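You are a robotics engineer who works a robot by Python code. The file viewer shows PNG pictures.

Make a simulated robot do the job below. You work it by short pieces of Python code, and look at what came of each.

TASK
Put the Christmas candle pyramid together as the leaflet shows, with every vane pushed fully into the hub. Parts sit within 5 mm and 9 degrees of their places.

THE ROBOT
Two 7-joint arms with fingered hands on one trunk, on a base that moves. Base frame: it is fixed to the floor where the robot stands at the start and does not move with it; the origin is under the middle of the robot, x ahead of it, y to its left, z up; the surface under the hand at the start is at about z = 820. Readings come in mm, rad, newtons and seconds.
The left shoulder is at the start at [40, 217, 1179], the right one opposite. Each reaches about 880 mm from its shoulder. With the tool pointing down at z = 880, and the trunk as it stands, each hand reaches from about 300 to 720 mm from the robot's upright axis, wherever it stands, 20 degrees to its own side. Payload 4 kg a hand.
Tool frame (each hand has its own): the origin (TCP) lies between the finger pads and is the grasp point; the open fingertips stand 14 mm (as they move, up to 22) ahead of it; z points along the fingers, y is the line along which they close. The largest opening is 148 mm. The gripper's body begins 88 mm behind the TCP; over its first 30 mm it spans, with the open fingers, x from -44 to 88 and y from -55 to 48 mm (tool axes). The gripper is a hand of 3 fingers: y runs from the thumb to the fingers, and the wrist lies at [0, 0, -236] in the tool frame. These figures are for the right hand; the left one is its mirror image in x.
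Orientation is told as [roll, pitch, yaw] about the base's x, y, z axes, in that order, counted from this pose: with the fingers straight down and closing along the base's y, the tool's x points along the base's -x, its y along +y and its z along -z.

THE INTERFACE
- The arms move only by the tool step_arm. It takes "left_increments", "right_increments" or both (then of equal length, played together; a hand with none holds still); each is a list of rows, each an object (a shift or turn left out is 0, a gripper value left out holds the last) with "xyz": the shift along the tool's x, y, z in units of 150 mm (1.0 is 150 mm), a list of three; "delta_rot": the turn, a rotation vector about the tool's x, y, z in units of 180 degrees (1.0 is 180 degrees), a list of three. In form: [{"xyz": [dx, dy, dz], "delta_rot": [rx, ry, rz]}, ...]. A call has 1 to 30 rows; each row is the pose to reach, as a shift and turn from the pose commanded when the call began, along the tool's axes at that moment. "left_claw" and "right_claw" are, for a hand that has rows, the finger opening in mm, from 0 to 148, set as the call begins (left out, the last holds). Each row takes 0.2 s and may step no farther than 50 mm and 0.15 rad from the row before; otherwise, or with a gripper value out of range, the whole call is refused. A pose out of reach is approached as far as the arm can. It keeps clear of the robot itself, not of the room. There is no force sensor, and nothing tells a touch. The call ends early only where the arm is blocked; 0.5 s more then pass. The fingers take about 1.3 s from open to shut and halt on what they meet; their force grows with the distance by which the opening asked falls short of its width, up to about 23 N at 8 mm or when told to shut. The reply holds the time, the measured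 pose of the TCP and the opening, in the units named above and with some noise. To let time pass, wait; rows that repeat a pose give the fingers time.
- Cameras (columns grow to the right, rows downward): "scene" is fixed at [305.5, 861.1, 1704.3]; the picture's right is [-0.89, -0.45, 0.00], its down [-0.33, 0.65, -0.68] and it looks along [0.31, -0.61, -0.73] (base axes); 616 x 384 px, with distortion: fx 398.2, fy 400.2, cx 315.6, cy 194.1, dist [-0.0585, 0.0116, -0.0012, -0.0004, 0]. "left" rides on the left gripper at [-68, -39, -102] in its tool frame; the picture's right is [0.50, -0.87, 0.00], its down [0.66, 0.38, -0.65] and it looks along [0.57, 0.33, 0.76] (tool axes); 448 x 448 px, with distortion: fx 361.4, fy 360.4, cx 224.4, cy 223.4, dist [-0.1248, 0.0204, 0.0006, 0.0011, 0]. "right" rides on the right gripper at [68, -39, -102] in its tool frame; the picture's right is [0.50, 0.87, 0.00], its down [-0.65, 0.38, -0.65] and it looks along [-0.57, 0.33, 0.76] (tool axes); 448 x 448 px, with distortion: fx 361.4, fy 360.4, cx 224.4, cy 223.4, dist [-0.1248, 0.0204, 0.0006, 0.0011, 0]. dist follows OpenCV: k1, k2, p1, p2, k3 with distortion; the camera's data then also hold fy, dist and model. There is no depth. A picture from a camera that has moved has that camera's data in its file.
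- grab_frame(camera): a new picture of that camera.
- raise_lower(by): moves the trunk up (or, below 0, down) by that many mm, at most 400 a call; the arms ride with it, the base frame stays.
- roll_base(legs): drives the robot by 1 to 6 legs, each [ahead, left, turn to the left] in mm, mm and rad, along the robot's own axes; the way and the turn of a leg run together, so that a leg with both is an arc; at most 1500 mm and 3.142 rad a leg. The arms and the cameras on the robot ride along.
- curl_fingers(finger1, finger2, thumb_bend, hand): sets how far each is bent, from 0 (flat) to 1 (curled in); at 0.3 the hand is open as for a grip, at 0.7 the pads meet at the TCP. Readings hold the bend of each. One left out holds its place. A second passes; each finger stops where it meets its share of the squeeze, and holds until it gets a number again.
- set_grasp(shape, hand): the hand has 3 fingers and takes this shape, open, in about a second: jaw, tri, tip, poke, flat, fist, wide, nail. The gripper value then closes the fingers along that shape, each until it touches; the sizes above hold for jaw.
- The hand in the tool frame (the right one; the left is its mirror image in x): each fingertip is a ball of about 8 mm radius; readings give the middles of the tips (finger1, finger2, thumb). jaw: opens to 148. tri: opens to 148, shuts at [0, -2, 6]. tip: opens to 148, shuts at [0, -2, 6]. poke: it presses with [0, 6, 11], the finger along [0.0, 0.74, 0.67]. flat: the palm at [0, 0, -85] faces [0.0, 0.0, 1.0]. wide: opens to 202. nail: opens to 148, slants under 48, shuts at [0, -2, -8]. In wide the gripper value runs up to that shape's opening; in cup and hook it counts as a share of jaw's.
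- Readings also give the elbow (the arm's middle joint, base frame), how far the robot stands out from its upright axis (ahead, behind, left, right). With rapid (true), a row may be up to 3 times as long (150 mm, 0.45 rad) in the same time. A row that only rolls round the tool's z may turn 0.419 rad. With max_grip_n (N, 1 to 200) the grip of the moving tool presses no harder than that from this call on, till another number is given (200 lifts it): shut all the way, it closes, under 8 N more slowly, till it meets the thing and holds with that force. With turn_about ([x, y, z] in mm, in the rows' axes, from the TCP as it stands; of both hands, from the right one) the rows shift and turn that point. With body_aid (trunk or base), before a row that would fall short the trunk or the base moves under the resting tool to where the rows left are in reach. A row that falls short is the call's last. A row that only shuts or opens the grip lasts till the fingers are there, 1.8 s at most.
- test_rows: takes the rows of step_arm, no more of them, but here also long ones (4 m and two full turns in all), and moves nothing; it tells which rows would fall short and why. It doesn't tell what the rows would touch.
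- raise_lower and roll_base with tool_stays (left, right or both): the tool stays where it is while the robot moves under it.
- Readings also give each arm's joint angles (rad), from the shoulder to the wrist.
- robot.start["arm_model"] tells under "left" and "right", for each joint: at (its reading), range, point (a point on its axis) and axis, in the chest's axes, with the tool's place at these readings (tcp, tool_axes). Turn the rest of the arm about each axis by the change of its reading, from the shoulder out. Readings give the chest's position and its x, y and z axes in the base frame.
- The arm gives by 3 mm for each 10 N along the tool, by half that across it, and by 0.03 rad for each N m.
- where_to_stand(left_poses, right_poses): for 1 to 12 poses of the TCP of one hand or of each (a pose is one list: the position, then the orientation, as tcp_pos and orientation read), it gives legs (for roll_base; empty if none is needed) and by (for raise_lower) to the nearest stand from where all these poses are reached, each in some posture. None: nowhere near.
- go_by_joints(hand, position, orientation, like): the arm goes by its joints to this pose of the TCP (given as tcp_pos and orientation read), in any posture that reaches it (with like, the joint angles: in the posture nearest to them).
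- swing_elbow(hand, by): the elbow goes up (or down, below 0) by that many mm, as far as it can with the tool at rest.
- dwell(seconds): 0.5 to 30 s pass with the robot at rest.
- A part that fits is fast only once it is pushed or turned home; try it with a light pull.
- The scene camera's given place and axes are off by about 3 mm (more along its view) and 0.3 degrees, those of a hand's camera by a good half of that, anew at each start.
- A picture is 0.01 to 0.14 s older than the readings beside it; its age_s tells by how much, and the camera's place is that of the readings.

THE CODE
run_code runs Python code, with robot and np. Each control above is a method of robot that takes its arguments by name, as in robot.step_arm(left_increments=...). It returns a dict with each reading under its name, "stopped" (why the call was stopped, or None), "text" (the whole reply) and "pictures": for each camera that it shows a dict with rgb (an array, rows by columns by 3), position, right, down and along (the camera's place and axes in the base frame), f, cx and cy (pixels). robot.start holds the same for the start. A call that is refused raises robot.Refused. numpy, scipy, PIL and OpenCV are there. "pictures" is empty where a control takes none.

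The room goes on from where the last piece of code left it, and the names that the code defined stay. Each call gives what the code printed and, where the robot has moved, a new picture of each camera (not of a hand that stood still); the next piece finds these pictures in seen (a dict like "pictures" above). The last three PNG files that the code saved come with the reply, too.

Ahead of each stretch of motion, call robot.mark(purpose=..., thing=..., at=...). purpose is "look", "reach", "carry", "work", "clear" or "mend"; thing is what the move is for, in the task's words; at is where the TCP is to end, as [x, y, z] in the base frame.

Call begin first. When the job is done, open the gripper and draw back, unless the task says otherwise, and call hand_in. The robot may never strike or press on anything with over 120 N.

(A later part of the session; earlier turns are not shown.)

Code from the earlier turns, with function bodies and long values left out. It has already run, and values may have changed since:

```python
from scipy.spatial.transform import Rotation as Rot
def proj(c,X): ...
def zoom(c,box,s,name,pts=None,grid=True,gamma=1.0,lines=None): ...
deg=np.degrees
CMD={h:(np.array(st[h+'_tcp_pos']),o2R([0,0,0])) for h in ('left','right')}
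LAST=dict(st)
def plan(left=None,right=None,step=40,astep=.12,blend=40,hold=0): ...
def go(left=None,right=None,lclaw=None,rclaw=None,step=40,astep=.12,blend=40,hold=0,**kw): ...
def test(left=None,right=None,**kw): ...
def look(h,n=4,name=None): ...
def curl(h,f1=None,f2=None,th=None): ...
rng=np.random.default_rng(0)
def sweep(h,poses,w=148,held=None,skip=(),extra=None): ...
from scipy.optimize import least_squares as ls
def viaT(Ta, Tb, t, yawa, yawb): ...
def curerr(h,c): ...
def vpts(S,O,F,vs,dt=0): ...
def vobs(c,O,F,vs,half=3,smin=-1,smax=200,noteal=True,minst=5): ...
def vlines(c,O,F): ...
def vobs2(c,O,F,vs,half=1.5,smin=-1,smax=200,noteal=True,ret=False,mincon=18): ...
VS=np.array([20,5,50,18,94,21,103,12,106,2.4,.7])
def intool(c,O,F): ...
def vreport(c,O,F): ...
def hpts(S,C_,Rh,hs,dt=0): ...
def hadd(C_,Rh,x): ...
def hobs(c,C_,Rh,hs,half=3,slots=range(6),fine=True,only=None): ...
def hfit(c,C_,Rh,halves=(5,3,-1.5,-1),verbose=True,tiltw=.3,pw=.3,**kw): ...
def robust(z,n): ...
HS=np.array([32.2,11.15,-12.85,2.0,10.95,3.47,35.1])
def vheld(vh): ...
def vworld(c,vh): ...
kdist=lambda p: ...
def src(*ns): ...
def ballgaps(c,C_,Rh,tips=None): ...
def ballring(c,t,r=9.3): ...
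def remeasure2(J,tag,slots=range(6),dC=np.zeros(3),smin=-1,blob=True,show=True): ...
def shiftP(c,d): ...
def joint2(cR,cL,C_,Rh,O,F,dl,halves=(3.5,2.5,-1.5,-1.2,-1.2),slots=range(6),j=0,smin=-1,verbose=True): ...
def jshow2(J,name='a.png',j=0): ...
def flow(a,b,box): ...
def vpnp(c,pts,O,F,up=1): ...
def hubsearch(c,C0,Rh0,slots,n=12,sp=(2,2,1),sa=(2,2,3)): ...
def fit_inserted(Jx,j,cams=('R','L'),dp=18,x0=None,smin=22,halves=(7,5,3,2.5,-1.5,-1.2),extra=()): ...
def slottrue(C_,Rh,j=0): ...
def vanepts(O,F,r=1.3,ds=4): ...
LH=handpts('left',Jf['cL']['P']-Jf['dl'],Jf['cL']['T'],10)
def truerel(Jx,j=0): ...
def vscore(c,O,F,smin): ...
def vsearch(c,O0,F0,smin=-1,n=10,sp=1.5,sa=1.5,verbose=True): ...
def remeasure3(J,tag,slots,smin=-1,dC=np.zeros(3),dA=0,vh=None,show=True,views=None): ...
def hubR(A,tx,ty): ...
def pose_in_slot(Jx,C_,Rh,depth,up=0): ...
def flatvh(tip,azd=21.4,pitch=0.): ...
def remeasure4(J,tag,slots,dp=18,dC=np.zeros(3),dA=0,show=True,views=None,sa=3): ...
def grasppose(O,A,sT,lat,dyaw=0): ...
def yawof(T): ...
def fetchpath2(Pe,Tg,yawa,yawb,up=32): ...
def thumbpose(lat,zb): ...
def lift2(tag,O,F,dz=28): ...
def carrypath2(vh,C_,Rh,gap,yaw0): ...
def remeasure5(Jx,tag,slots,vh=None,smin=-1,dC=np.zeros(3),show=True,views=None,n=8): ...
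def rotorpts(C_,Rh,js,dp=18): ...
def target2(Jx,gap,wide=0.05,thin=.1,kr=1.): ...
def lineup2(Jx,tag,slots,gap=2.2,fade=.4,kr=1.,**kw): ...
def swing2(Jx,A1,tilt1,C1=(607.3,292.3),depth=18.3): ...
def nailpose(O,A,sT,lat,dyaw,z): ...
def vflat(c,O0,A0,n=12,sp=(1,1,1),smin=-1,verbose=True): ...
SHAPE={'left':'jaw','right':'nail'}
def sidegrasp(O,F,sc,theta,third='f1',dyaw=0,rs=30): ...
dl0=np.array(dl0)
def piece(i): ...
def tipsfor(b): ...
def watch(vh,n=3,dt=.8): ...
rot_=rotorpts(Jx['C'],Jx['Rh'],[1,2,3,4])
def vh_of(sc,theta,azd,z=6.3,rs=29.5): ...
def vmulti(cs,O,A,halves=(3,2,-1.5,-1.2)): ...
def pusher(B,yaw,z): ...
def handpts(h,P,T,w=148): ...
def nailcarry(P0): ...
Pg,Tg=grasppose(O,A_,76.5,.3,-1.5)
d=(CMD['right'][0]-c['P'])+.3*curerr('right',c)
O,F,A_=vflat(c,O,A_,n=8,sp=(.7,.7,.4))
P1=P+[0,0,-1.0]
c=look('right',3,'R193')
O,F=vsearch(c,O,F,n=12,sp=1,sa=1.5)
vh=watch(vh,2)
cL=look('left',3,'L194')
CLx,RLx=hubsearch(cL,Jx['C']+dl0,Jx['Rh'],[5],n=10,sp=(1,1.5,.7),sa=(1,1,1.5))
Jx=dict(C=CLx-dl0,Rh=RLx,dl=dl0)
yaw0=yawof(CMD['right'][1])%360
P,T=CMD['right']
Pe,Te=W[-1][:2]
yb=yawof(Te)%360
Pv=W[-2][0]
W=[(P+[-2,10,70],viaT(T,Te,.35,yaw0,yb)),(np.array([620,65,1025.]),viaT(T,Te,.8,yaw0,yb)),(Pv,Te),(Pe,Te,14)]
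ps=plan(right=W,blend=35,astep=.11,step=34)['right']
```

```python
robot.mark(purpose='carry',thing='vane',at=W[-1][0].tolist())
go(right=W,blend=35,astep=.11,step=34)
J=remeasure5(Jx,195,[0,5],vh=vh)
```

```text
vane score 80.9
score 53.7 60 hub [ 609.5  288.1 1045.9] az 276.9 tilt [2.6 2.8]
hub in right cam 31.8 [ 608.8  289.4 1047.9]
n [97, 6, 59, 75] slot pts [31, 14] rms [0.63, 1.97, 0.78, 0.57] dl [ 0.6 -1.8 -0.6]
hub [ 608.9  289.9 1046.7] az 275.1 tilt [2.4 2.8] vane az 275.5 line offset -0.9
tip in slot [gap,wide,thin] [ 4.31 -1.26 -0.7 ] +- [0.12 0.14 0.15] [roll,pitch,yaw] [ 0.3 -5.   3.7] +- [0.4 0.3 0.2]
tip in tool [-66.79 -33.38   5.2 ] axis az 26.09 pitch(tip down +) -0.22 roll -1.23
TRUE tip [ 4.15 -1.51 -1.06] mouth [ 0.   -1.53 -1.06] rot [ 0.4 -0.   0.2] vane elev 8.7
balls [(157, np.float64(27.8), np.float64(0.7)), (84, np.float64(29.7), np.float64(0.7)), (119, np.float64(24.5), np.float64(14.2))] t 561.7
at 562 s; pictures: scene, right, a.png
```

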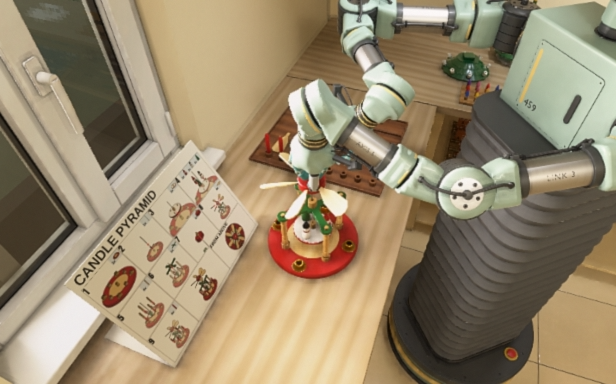

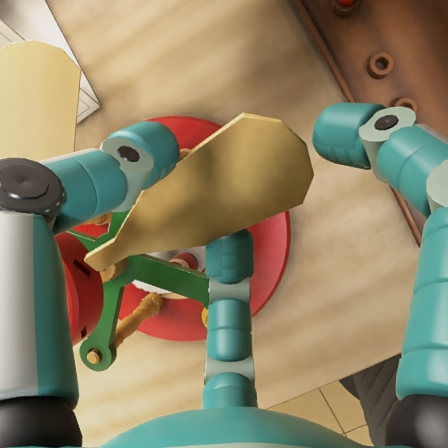

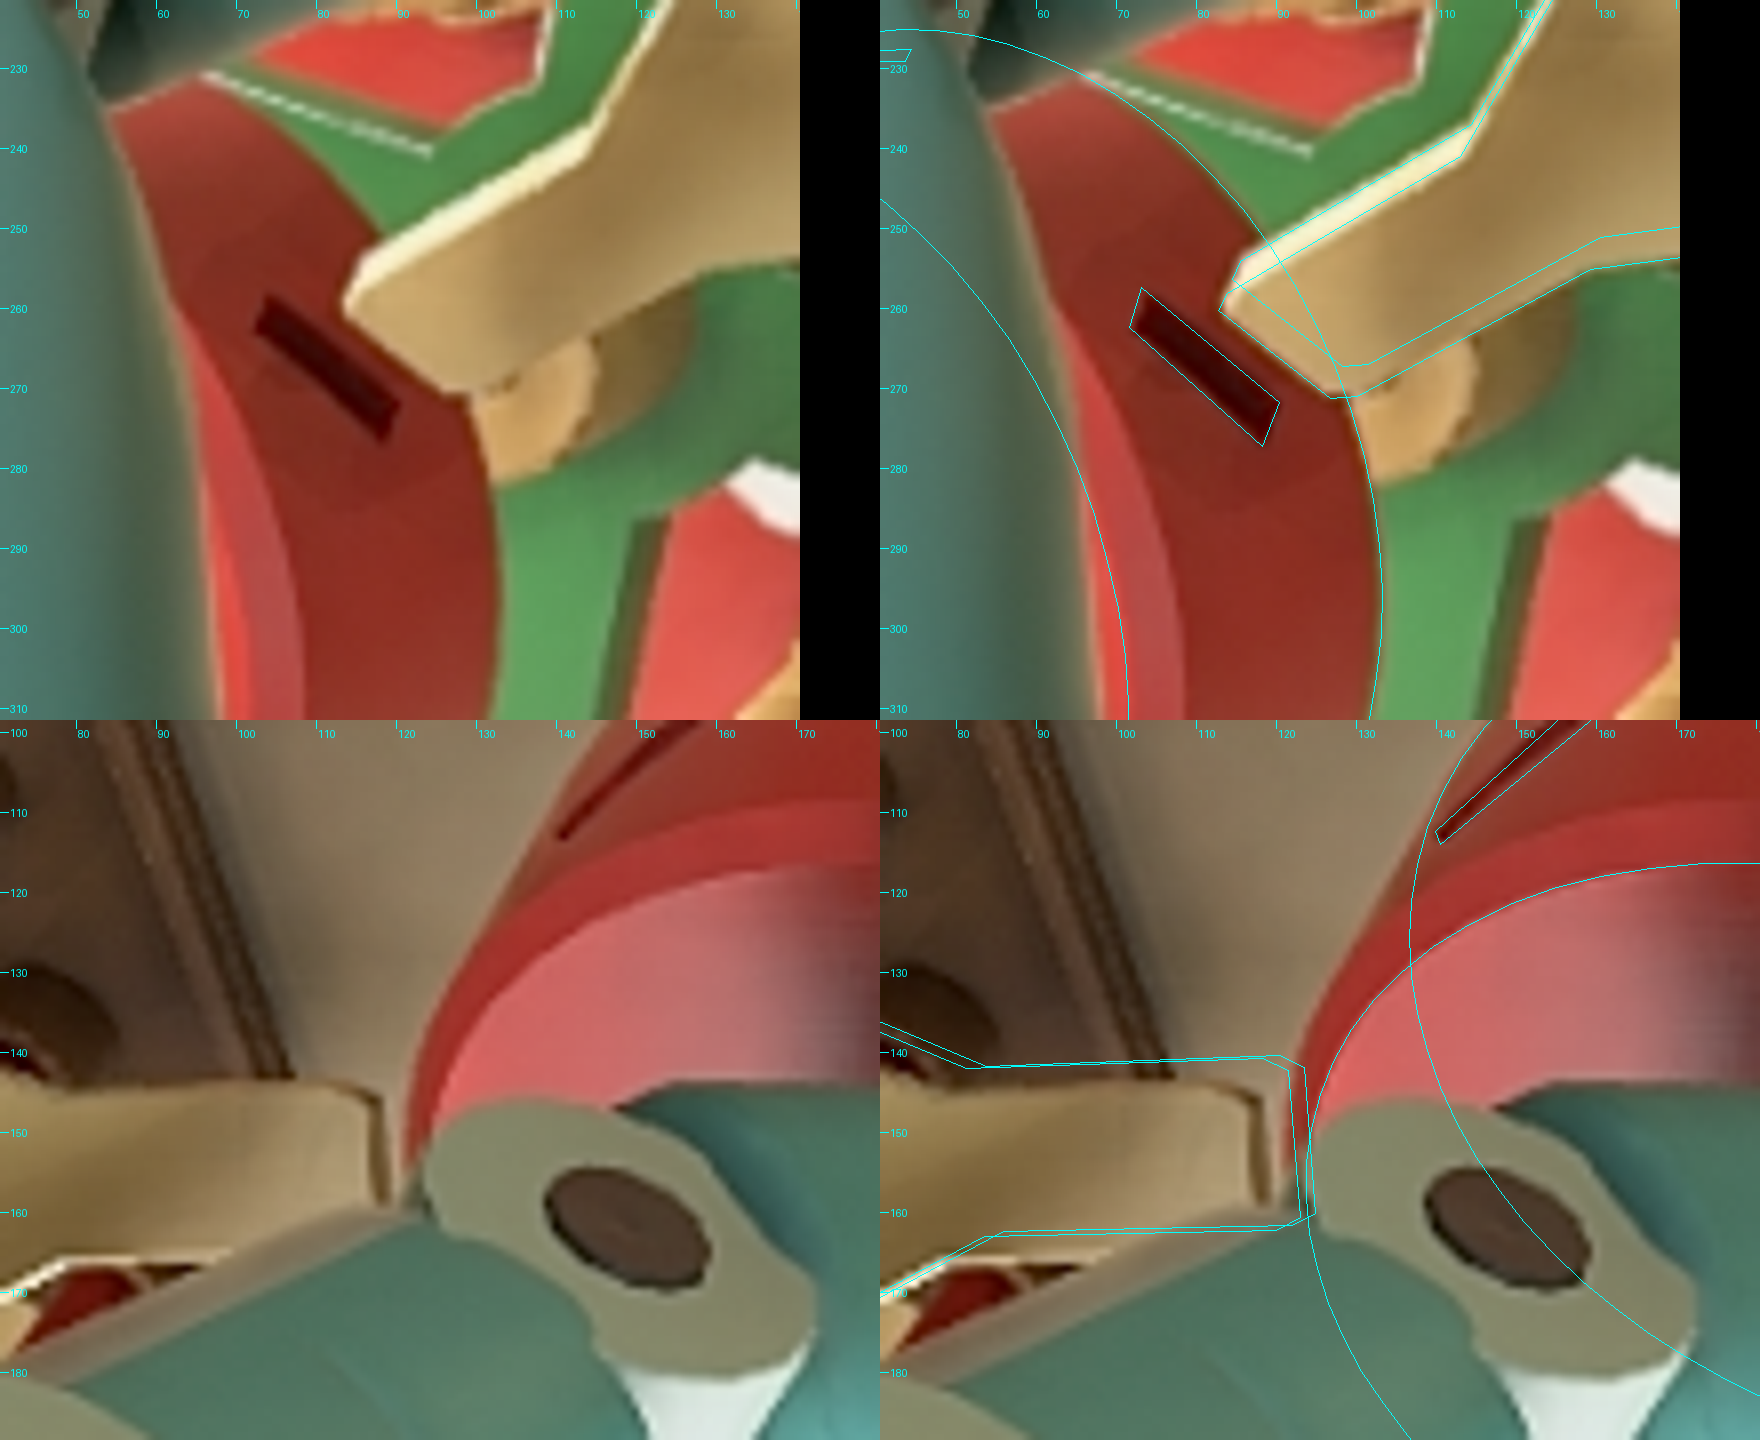

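```python
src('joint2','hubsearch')
def vshift(cL,O,F,d0,smin=-1,n=14,sp=(1,2,.7)):
    best=None
    for i in range(n):
        d=np.array(d0,float)+rng.normal(0,sp)*(i>0); ok=True
        for hf in(5,3,-1.5,-1.2):
            S,p,nn=vobs(cL,O+d,F,VS,hf,smin=smin) if hf>0 else vobs2(cL,O+d,F,VS,-hf,smin=smin)
            if len(S)<5: ok=False; break
            d=d+ls(lambda x:np.r_[((proj(cL,vpts(S,O+d+x,F,VS))-p)*nn).sum(1)/.4,(d+x-d0)/[1.5,2,1]],np.zeros(3),loss=lambda z:robust(z,len(S))).x
        if ok:
            sc=np.exp(-(((proj(cL,vpts(S,O+d,F,VS))-p)*nn).sum(1)/.4)**2).sum()
            if best is None or sc>best[0]: best=(sc,d)
    print('vane in left',round(best[0],1),best[1].round(1)); return best[1]
def remeasure6(Jx,tag,slots,vh=None,smin=-1,dC=np.zeros(3),show=True,views=None,n=8):
    cR,cL=views or (look('right',3,'R%s'%tag),look('left',3,'L%s'%tag))
    O,F=vsearch(cR,*vworld(cR,vh or intool(Jx['cR'],Jx['O'],Jx['F'])),smin=smin,n=10)
    CLx,RLx=hubsearch(cL,Jx['C']+Jx['dl']+dC,Jx['Rh'],slots,n=n,sp=(1,1.5,.7),sa=(1,1,1.5))
    dl=vshift(cL,O,F,dl0,smin); best=None
    for i in range(12):
        C1=CLx-dl+rng.normal(0,1.,3)*(i>0)
        for hf in(4,2.5,-1.5,-1):
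            S,p,nn=hobs(cR,C1,RLx,HS,abs(hf),slots,hf<0)
            if len(S)<5: break
            C1=C1+ls(lambda x:np.r_[((proj(cR,hpts(S,C1+x,RLx,HS))-p)*nn).sum(1)/.4,(C1+x-CLx+dl)/.5],np.zeros(3),loss=lambda z:robust(z,len(S))).x
        else:
            sc=np.exp(-(((proj(cR,hpts(S,C1,RLx,HS))-p)*nn).sum(1)/.35)**2).sum()
            if best is None or sc>best[0]: best=(sc,C1)
    print('hub in right cam',round(best[0],1),best[1].round(1))
    Jn=joint2(cR,cL,best[1],RLx,O,F,(CLx-best[1]+dl)/2,slots=slots,smin=smin,halves=(3,2.5,-1.5,-1.2,-1.2)); truerel(Jn)
    print('balls',ballgaps(shiftP(cL,Jn['dl']),Jn['C'],Jn['Rh']),'t',LAST['time'])
    if show: jshow2(Jn)
    return Jn
J=remeasure6(Jx,195,[0,5],vh=vh,views=(R195,L195),n=14)
```

```text
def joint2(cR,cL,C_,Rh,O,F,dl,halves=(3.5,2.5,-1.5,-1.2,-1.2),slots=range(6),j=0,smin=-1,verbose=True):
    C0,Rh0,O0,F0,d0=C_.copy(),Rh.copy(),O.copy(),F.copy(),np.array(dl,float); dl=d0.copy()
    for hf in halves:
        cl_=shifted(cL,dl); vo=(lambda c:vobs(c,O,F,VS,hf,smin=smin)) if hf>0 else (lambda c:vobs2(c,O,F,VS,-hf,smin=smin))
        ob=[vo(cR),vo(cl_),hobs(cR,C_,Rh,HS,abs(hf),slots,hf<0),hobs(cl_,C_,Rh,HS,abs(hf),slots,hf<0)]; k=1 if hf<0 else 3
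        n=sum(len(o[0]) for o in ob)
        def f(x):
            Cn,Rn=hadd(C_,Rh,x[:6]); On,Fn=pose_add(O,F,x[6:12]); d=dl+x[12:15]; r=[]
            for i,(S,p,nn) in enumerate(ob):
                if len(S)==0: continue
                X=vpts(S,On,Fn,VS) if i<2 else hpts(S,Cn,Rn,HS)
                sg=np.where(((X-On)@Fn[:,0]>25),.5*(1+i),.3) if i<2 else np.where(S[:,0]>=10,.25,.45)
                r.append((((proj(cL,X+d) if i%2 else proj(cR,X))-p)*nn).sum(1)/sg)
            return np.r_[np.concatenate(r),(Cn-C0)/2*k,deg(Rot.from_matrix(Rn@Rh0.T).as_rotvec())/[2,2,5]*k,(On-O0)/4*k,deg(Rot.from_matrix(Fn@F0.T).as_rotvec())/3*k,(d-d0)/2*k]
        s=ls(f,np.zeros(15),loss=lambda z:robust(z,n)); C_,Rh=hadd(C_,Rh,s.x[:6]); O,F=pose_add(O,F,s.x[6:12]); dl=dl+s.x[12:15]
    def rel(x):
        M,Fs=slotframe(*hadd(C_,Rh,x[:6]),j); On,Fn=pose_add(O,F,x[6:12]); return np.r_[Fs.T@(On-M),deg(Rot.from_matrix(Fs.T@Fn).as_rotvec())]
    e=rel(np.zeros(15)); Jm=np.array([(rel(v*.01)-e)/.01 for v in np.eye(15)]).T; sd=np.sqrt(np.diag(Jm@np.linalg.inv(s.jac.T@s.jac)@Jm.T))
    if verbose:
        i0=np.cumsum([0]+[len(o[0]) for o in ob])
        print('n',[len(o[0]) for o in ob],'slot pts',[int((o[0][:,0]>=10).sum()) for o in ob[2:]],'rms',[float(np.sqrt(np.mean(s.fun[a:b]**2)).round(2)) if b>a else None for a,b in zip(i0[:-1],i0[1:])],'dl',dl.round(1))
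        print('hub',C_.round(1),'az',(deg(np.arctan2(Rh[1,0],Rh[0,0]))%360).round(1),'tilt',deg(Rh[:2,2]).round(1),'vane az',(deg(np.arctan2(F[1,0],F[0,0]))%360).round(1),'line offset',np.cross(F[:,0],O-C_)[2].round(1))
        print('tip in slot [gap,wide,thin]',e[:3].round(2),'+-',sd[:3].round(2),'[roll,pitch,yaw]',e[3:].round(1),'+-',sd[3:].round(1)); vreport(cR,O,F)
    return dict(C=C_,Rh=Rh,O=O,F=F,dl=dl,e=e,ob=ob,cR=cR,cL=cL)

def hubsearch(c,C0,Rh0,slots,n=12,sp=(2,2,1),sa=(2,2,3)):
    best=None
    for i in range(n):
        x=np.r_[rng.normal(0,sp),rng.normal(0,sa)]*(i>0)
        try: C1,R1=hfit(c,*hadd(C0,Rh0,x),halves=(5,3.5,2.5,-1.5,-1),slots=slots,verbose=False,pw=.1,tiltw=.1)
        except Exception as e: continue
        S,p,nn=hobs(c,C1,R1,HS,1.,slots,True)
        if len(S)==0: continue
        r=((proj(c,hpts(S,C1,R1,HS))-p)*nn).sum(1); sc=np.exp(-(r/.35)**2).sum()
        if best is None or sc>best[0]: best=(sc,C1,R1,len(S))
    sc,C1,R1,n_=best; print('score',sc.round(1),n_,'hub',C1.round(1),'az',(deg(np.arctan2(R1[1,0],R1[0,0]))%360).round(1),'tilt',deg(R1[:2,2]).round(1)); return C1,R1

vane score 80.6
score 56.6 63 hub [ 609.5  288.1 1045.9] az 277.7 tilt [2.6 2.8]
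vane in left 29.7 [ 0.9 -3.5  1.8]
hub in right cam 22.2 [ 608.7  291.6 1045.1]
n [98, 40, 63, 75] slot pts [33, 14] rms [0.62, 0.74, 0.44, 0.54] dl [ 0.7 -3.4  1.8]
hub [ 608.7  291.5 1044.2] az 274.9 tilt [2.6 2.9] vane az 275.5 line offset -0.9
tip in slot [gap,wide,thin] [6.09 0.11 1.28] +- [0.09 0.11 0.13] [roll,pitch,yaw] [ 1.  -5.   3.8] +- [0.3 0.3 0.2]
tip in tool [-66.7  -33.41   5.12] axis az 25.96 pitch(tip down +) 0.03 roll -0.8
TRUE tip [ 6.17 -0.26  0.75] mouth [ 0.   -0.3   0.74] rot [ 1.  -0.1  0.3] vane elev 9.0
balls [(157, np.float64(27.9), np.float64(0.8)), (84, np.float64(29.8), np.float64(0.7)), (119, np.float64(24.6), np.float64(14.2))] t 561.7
at 562 s; pictures: a.png
```

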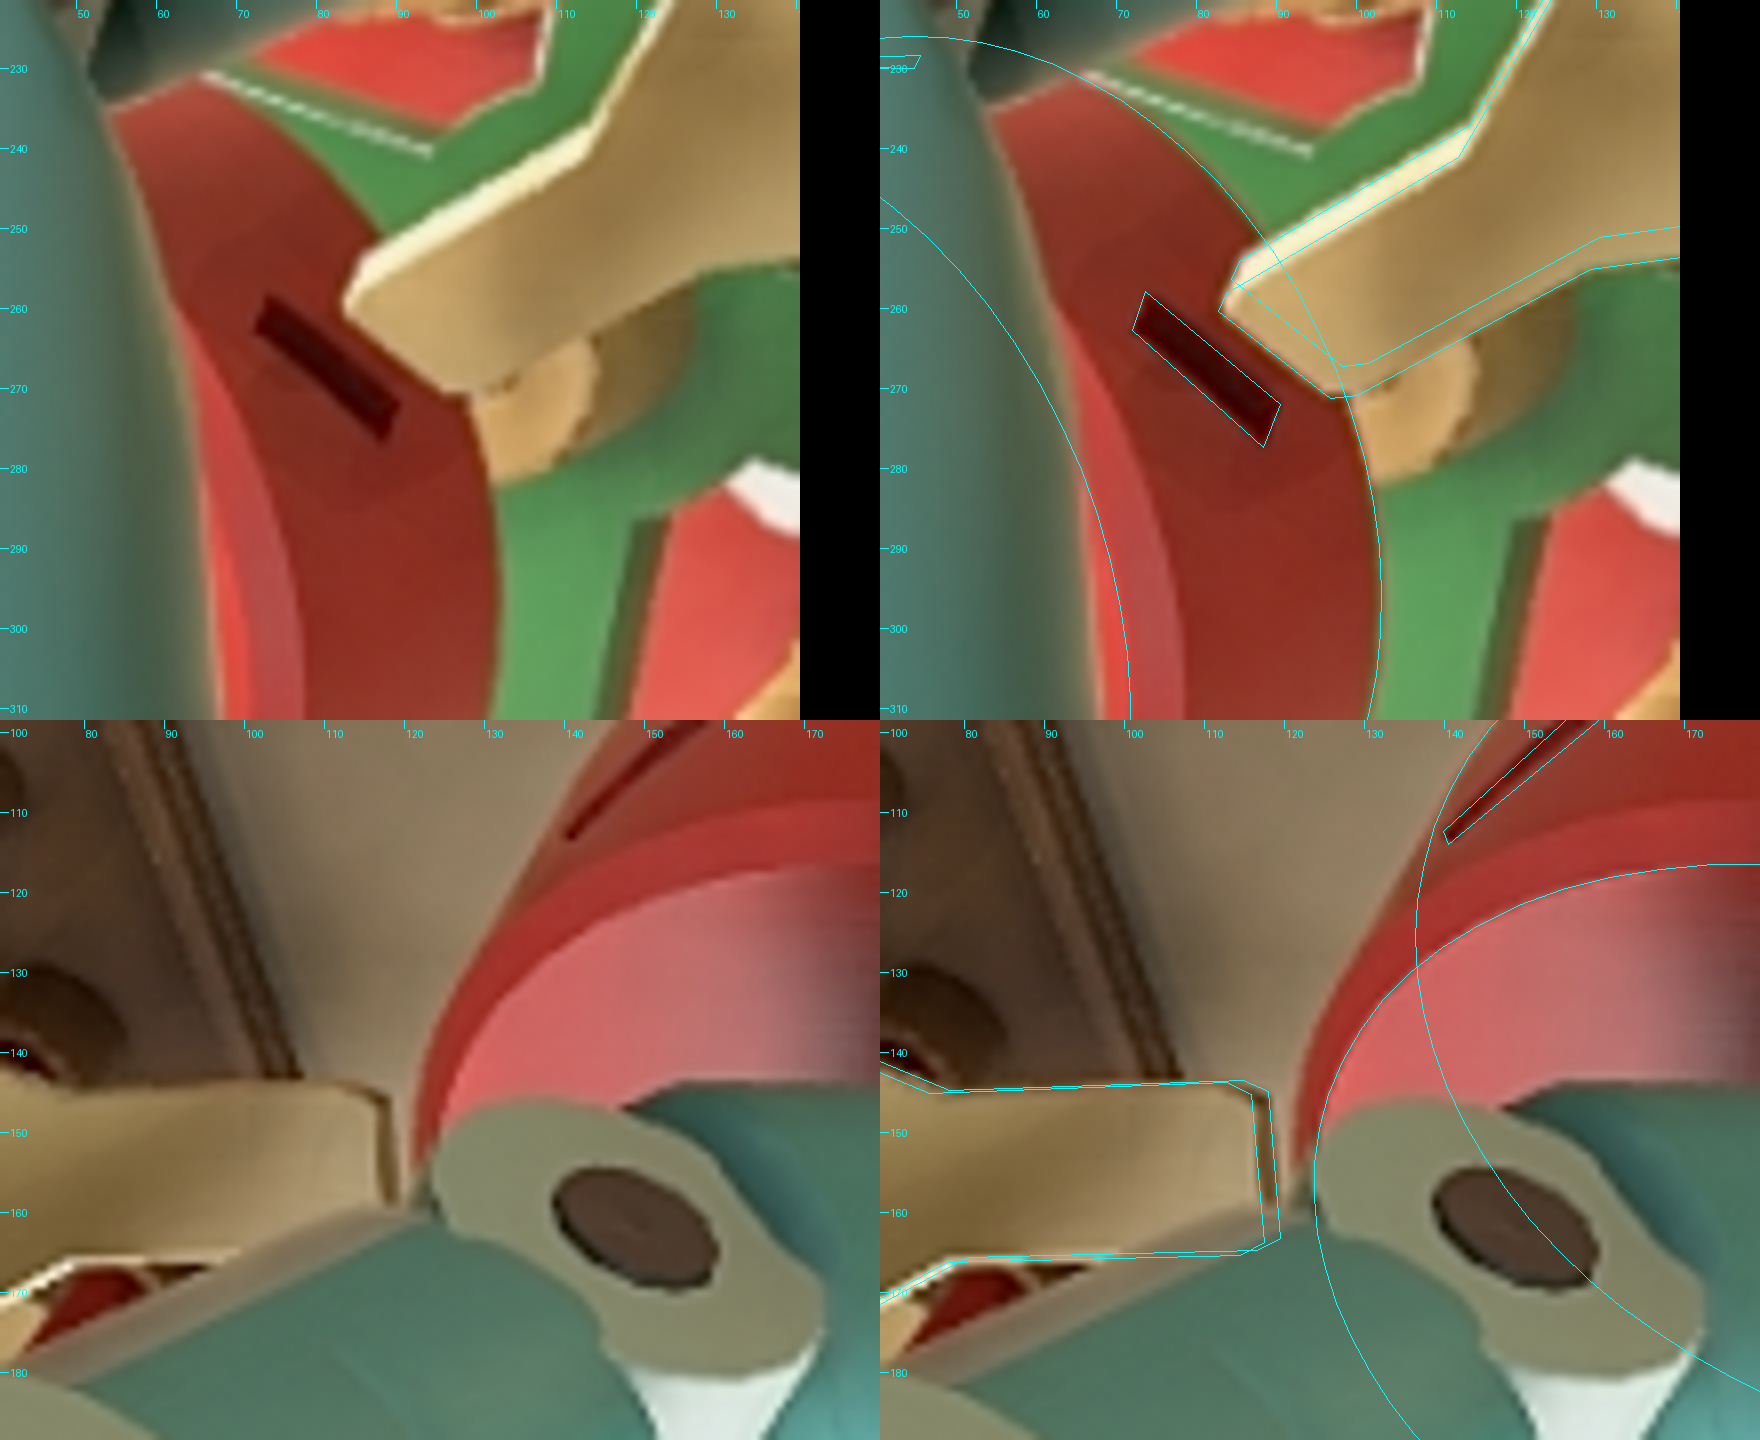

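```python
remeasure5=remeasure6
J=lineup2(J,196,[0,5],gap=1.6,fade=.3)
```

```text
vane score 78.3
score 21.2 48 hub [ 607.6  289.3 1049.1] az 306.0 tilt [1.7 2.7]
vane in left 22.0 [ 0.4 -5.1 -0.6]
hub in right cam 33.1 [ 609.1  291.9 1048. ]
n [94, 32, 44, 63] slot pts [1, 0] rms [0.56, 1.23, 0.48, 0.47] dl [ 0.3 -4.  -0.7]
hub [ 608.9  292.3 1047. ] az 317.9 tilt [2.4 2.9] vane az 275.3 line offset -0.0
tip in slot [gap,wide,thin] [ -7.34 -18.62  13.52] +- [0.52 0.44 0.35] [roll,pitch,yaw] [ -2.4 -29.  -32.1] +- [0.3 0.8 1.1]
tip in tool [-66.68 -33.44   5.07] axis az 26.0 pitch(tip down +) -0.04 roll -0.85
TRUE tip [ -7.26 -18.18  14.15] mouth [ -1.93 -22.11  17.11] rot [ -4.6 -24.2 -35.2] vane elev 8.5
balls [(157, np.float64(27.5), np.float64(0.3)), (83, np.float64(29.4), np.float64(0.4)), (119, np.float64(24.3), np.float64(13.9))] t 562.8
at 563 s; pictures: scene, right, a.png
```

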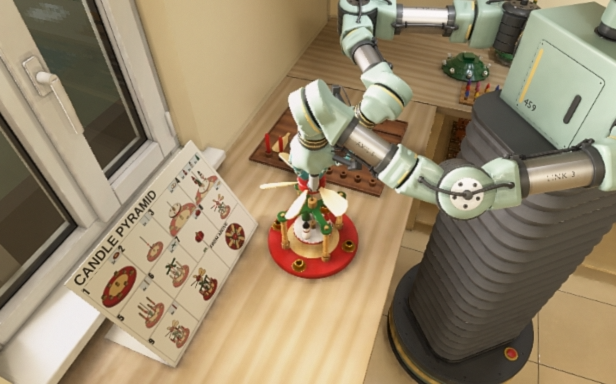

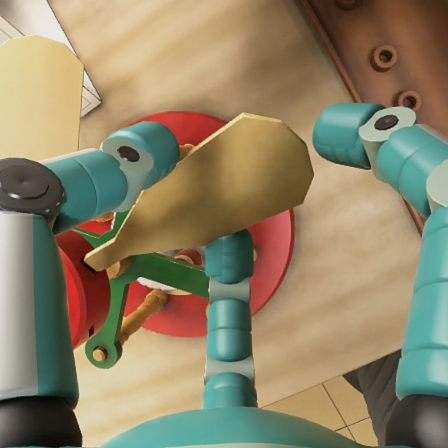

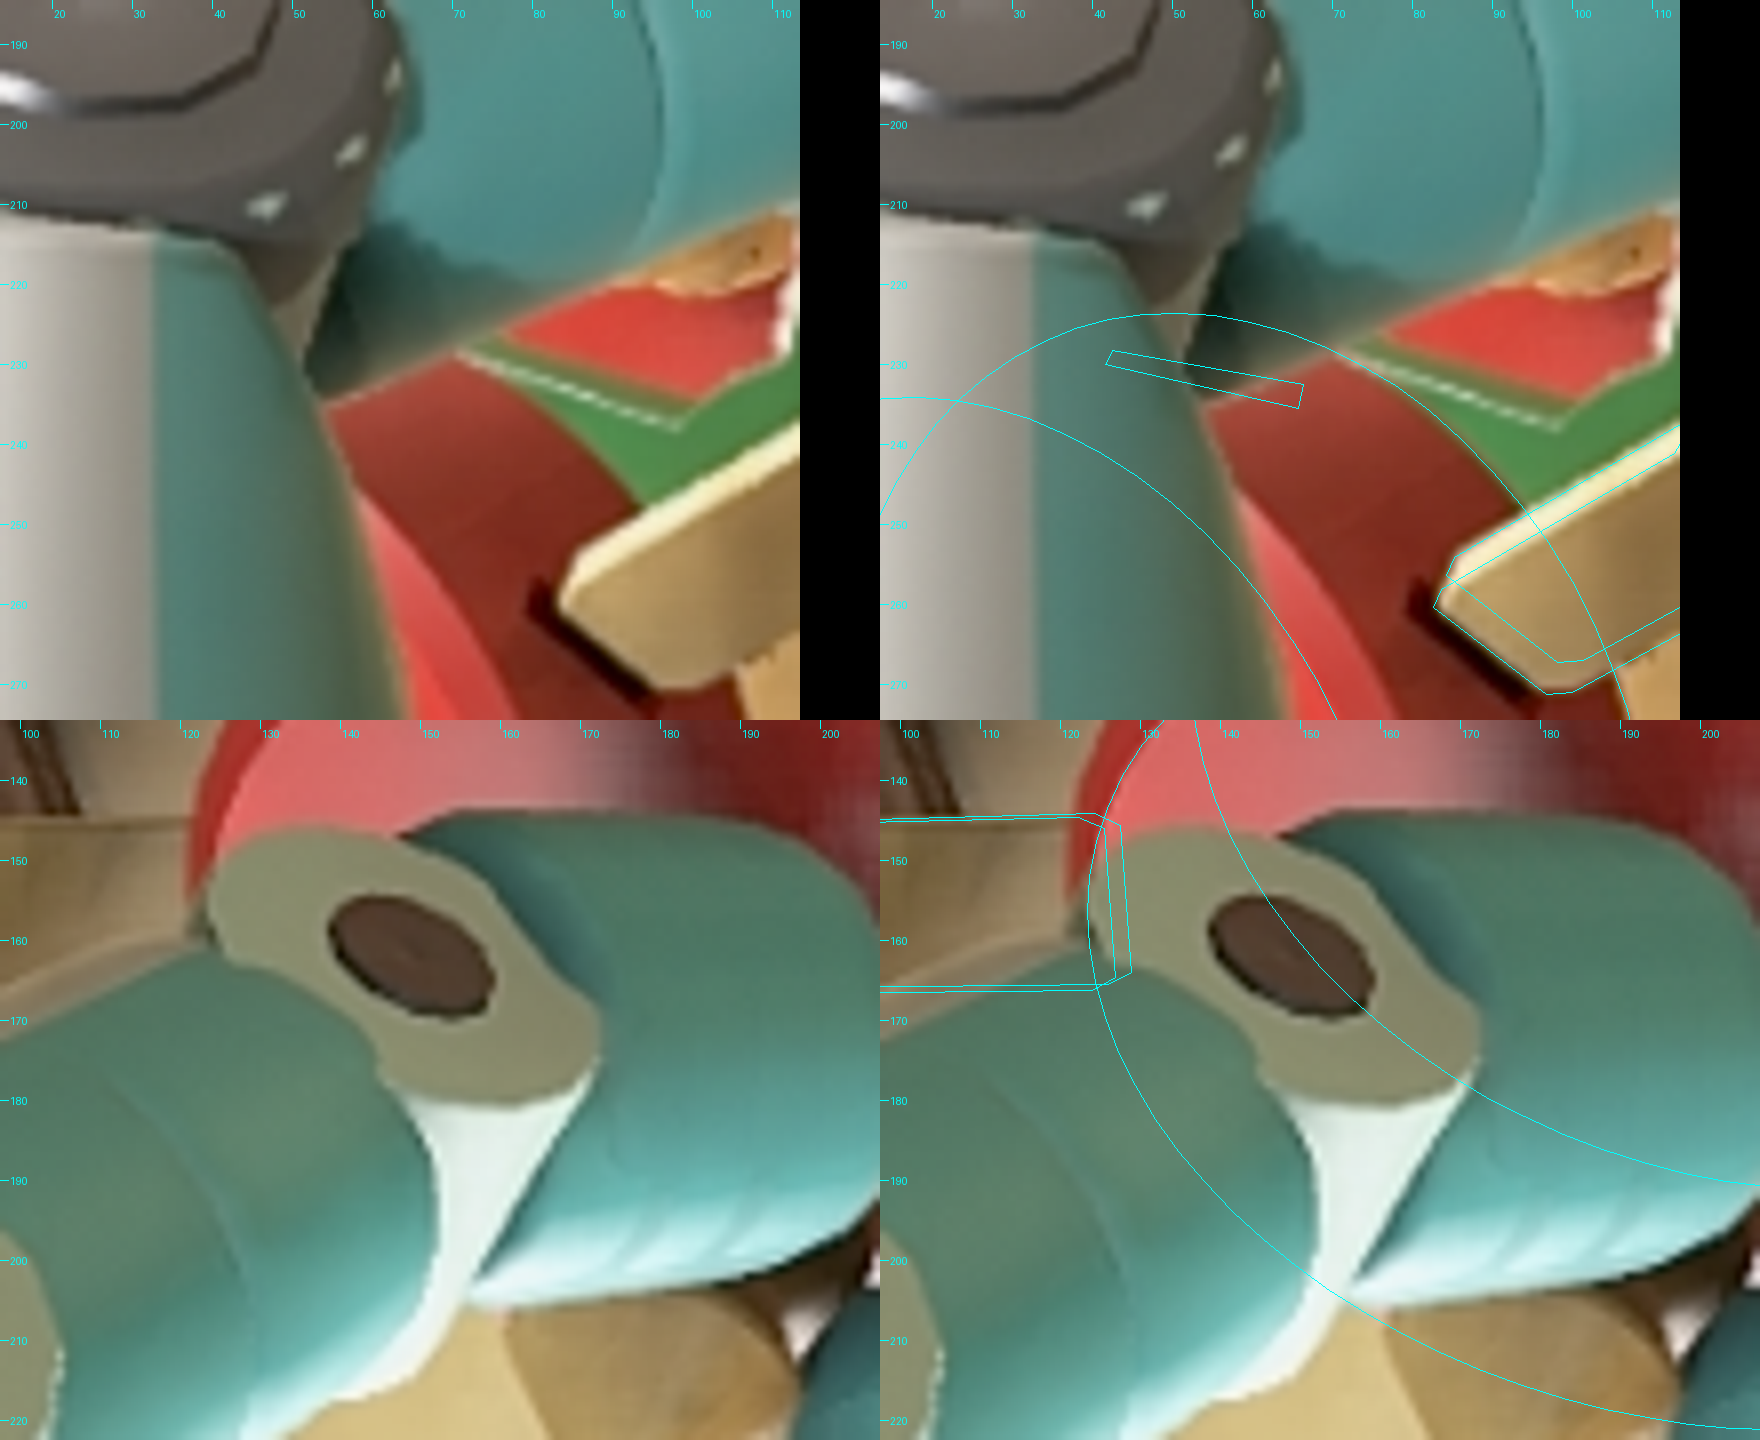

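```python
def hubsearch(c,C0,Rh0,slots,n=12,sp=(2,2,1),sa=(2,2,3),lim=4):
    best=None
    for i in range(n+2):
        x=np.r_[rng.normal(0,sp),rng.normal(0,sa)]*(i>1)
        try: C1,R1=hfit(c,*hadd(C0,Rh0,x),halves=((2.5,-1.5,-1),(5,3.5,2.5,-1.5,-1),(3.5,2.5,-1.5,-1))[i%3],slots=slots,verbose=False,pw=.3,tiltw=.1)
        except Exception as e: continue
        if abs(deg(Rot.from_matrix(R1@Rh0.T).as_rotvec()[2]))>max(lim,2*sa[2]): continue
        S,p,nn=hobs(c,C1,R1,HS,1.,slots,True)
        if len(S)==0: continue
        r=((proj(c,hpts(S,C1,R1,HS))-p)*nn).sum(1); sc=np.exp(-(r/.35)**2).sum()
        if best is None or sc>best[0]: best=(sc,C1,R1,len(S))
    sc,C1,R1,n_=best; print('score',sc.round(1),n_,'hub',C1.round(1),'az',(deg(np.arctan2(R1[1,0],R1[0,0]))%360).round(1),'tilt',deg(R1[:2,2]).round(1)); return C1,R1
J=remeasure6(Jx,196,[0,5],vh=vh,views=(R196,L196),n=10)
```

```text
vane score 78.3
score 63.5 78 hub [ 609.5  288.1 1045.7] az 275.2 tilt [2.6 3.1]
vane in left 22.3 [ 0.4 -5.1 -0.6]
hub in right cam 57.4 [ 608.7  293.  1046.1]
n [94, 32, 68, 73] slot pts [23, 12] rms [0.56, 1.12, 0.62, 0.48] dl [ 0.6 -4.3 -0.8]
hub [ 608.8  292.5 1046.9] az 275.1 tilt [2.5 3. ] vane az 275.3 line offset 0.0
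tip in slot [gap,wide,thin] [1.89 0.34 0.32] +- [0.14 0.12 0.16] [roll,pitch,yaw] [-0.2 -4.8  3.2] +- [0.4 0.3 0.2]
tip in tool [-66.72 -33.39   5.14] axis az 25.98 pitch(tip down +) -0.03 roll -0.95
TRUE tip [1.93 0.23 0.16] mouth [0.   0.24 0.16] rot [-0.2  0.1 -0.3] vane elev 8.5
balls [(156, np.float64(27.8), np.float64(0.6)), (83, np.float64(29.7), np.float64(0.7)), (119, np.float64(24.5), np.float64(14.1))] t 562.8
at 563 s; pictures: a.png
```

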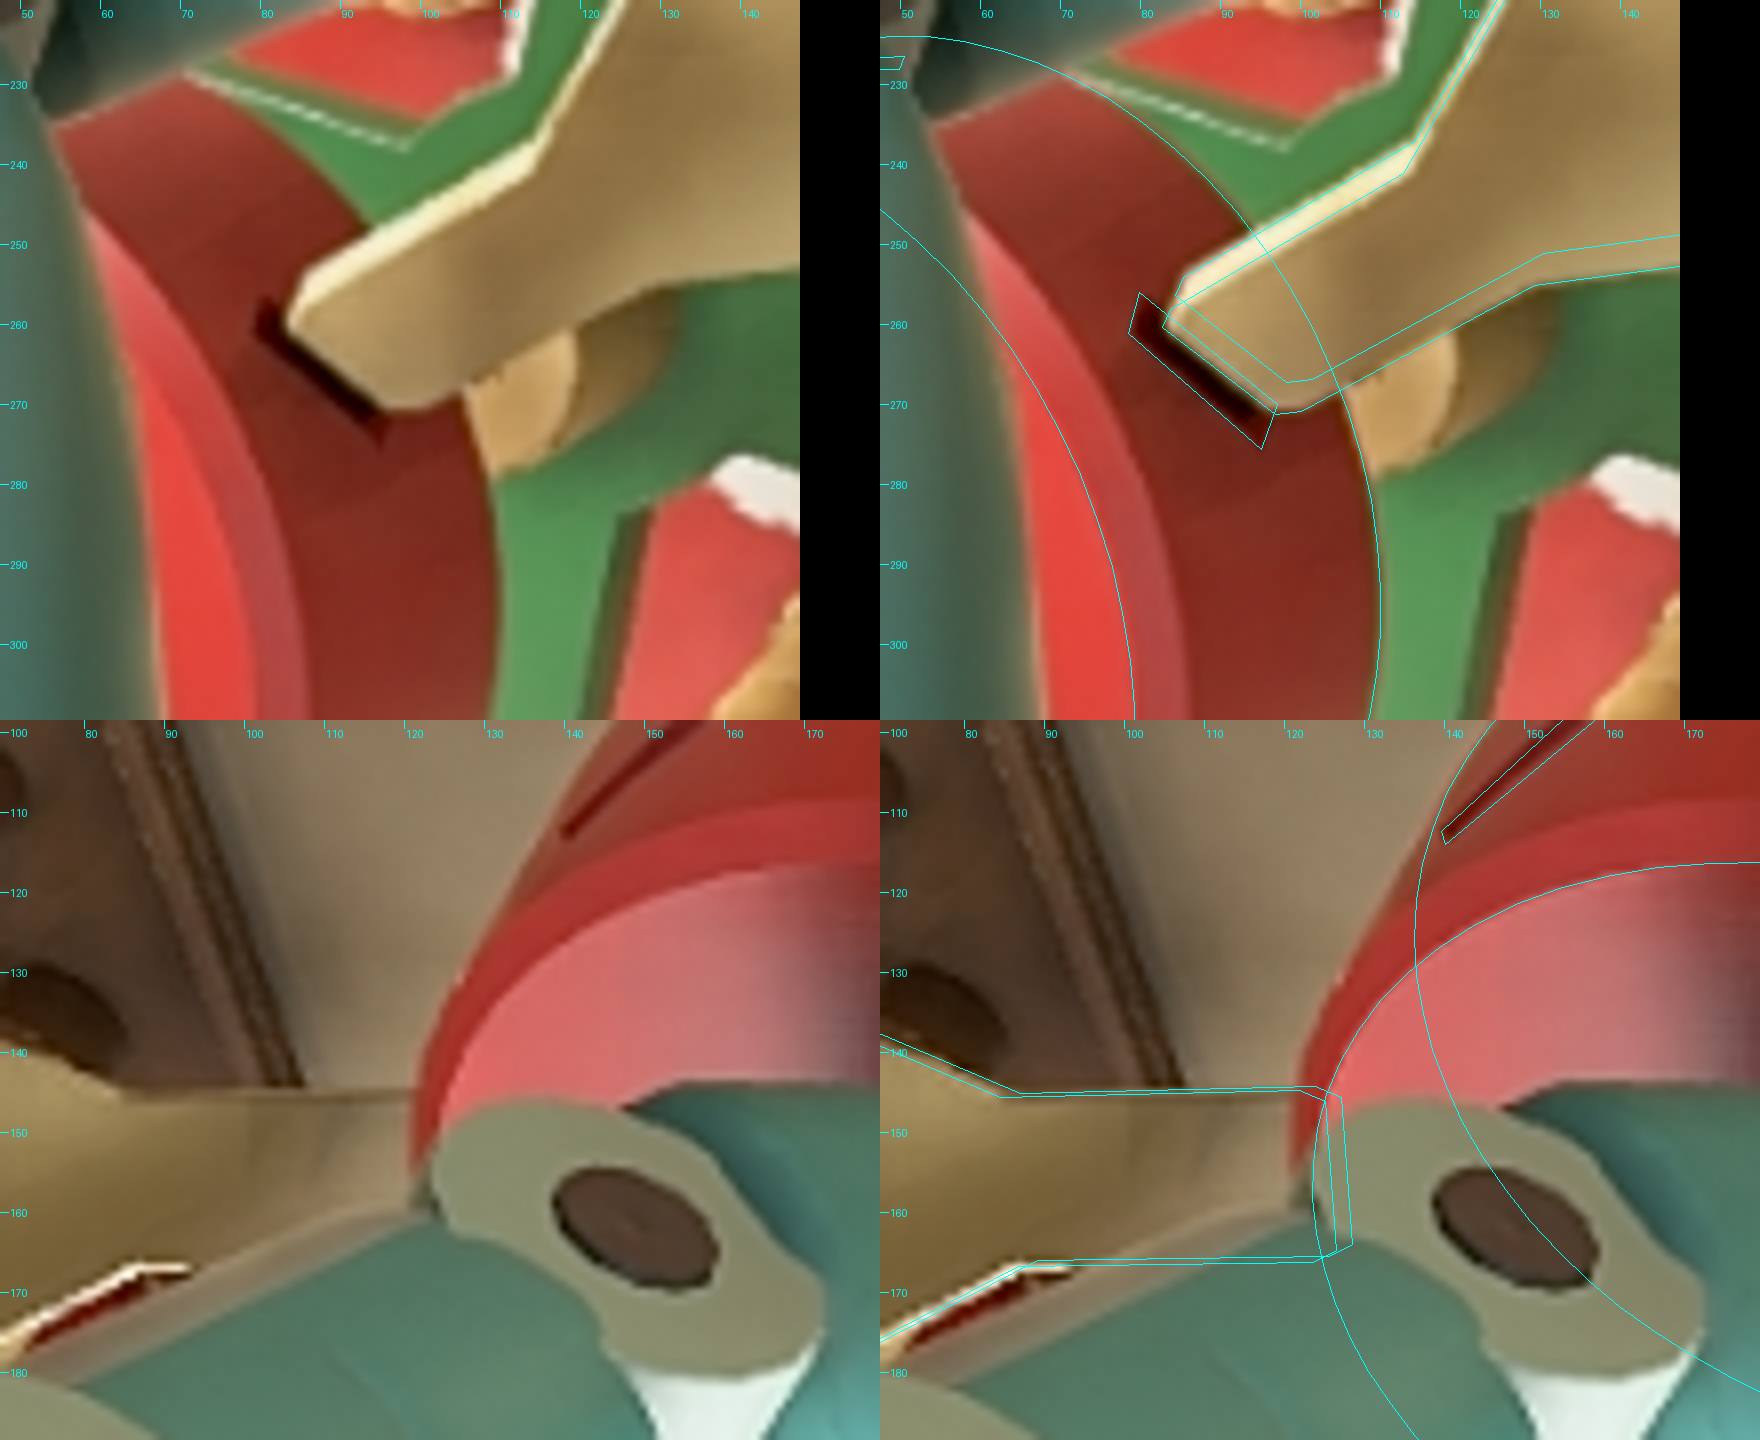

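```python
P0,T0=CMD['right']; P1,_,Ft=target2(J,.4,kr=0,wide=0.05); P2,_,_=target2(J,-1,kr=0,wide=.05); P3,_,_=target2(J,-8,kr=0)
robot.mark(purpose='work',thing='vane',at=(P3-Ft[:,0]*11).tolist())
go(right=[(P1,T0,.9),(P2,T0,1.),(P3,T0,2.)],blend=.1)
J=remeasure6(J,197,[5],smin=10,n=6)
```

```text
vane score 66.2
score 63.5 74 hub [ 609.4  288.4 1045.9] az 275.5 tilt [2.5 3. ]
vane in left 18.1 [ 1.4 -3.6  0.3]
hub in right cam 44.1 [ 608.5  291.2 1045.1]
n [80, 26, 54, 75] slot pts [0, 13] rms [0.49, 0.57, 0.51, 0.55] dl [ 1.  -3.   0.8]
hub [ 608.5  291.3 1044.9] az 275.5 tilt [2.7 3. ] vane az 275.4 line offset 0.3
tip in slot [gap,wide,thin] [-7.45  0.06 -0.38] +- [0.16 0.12 0.18] [roll,pitch,yaw] [-0.1 -4.9  2.9] +- [0.4 0.3 0.2]
tip in tool [-66.72 -33.31   4.9 ] axis az 25.88 pitch(tip down +) -0.19 roll -1.01
TRUE tip [-7.44  0.51  0.26] mouth [-0.    0.45  0.26] rot [-0.1  0.  -0.5] vane elev 8.5
balls [(157, np.float64(28.1), np.float64(1.0)), (84, np.float64(30.0), np.float64(0.8)), (119, np.float64(24.8), np.float64(14.3))] t 564.9
at 565 s; pictures: scene, right, a.png
```

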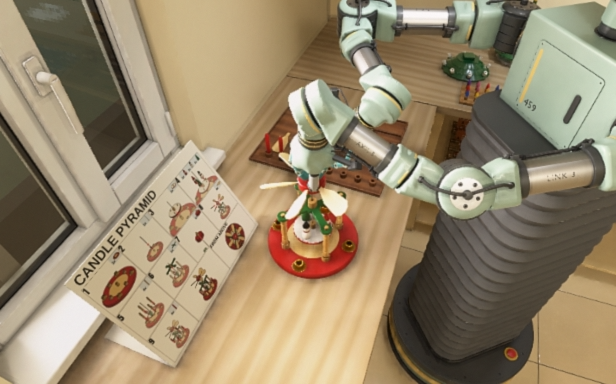

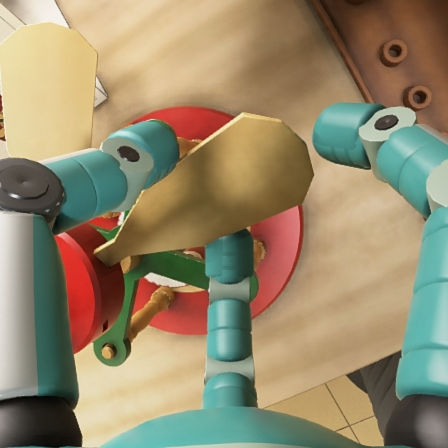

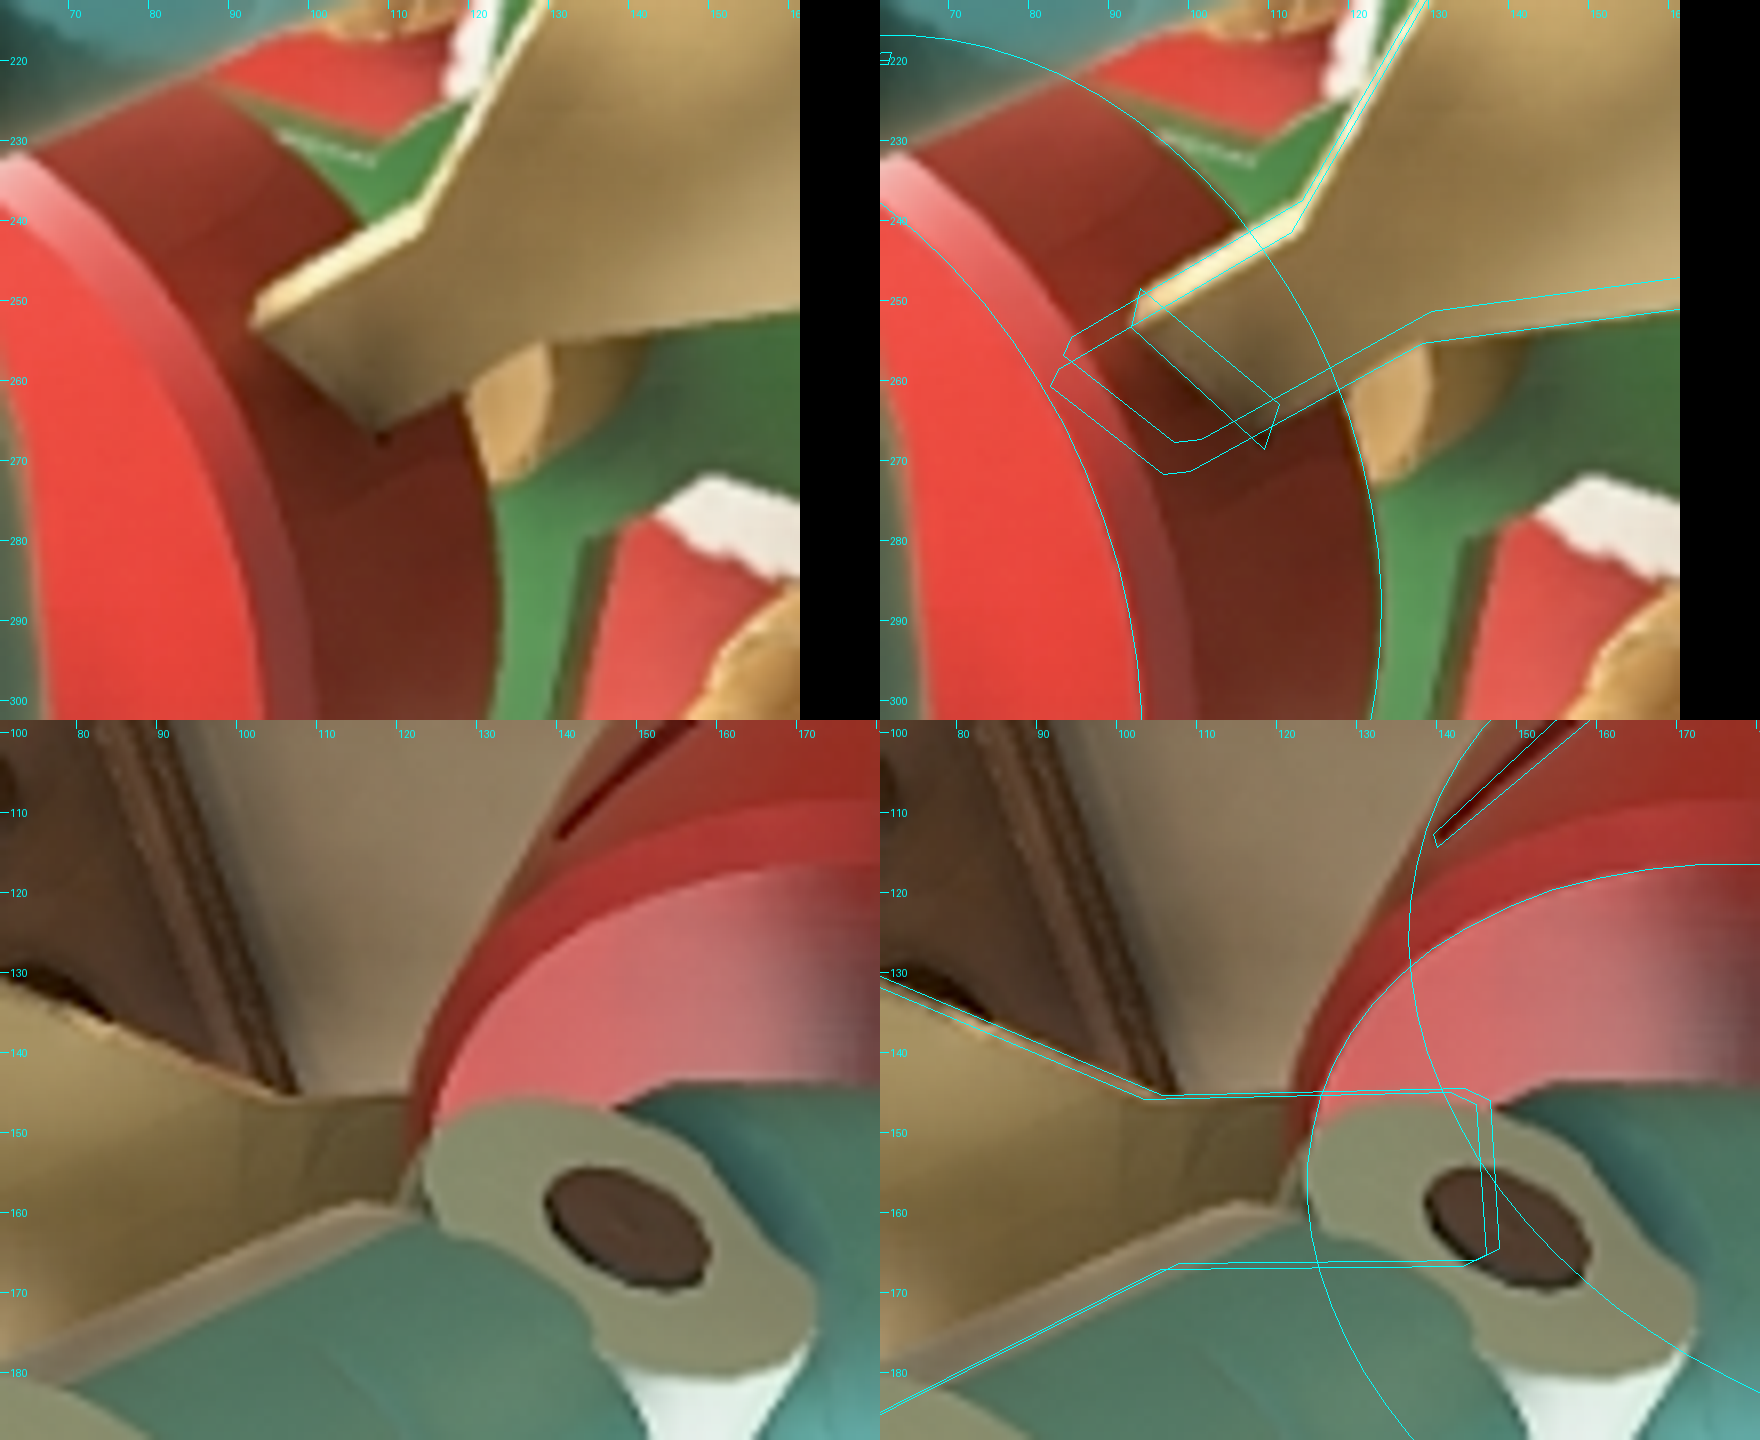

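```python
P0,T0=CMD['right']; P1,_,Ft=target2(J,-18,kr=0,thin=.1,wide=.2); P2,_,_=target2(J,-22.3,kr=0,thin=.1,wide=.2)
robot.mark(purpose='work',thing='vane',at=P2.tolist())
go(right=[(P1,T0,2.5),(P2+[0,0,-.4],T0,1.6)],blend=.1)
J=remeasure6(J,198,[5],smin=21,n=10,dC=np.array([0,2.,0]))
a,b=L197,L198; print('leaflet',flow(a,b,(260,240,350,400)),'holder',flow(a,b,(365,0,425,40)),'f2',flow(a,b,(195,195,252,300)),'post',flow(a,b,(305,135,340,160)))
```

```text
vane score 50.8
score 54.1 64 hub [ 608.7  292.3 1045.7] az 275.4 tilt [ 3.6 -0.1]
vane in left 18.6 [ 1.4 -1.9  1.1]
hub in right cam 52.7 [ 607.1  294.5 1045.1]
n [60, 26, 61, 63] slot pts [0, 10] rms [0.32, 0.83, 0.42, 0.46] dl [ 1.7 -2.2  0.4]
hub [ 607.1  294.4 1045.2] az 275.4 tilt [ 3.7 -0.1] vane az 276.1 line offset -0.5
tip in slot [gap,wide,thin] [-17.87  -1.32  -1.51] +- [0.27 0.26 0.26] [roll,pitch,yaw] [ 0.3 -7.2  5.2] +- [0.4 0.3 0.3]
tip in tool [-66.24 -32.27   4.64] axis az 25.36 pitch(tip down +) -0.67 roll -1.25
TRUE tip [-17.98  -0.24   0.03] mouth [-0.02  0.29  0.75] rot [ 0.3 -2.3  1.7] vane elev 8.4
balls [(167, np.float64(27.8), np.float64(0.2)), (82, np.float64(29.1), np.float64(-0.7)), (121, np.float64(23.4), np.float64(12.2))] t 567.2
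leaflet (array([-0.42, -0.38]), 0.967) holder (array([-0.27,  0.33]), 0.808) f2 (array([2.35, 0.28]), 0.939) post (array([0.91, 0.08]), 0.912)
at 567 s; pictures: scene, right, a.png
```

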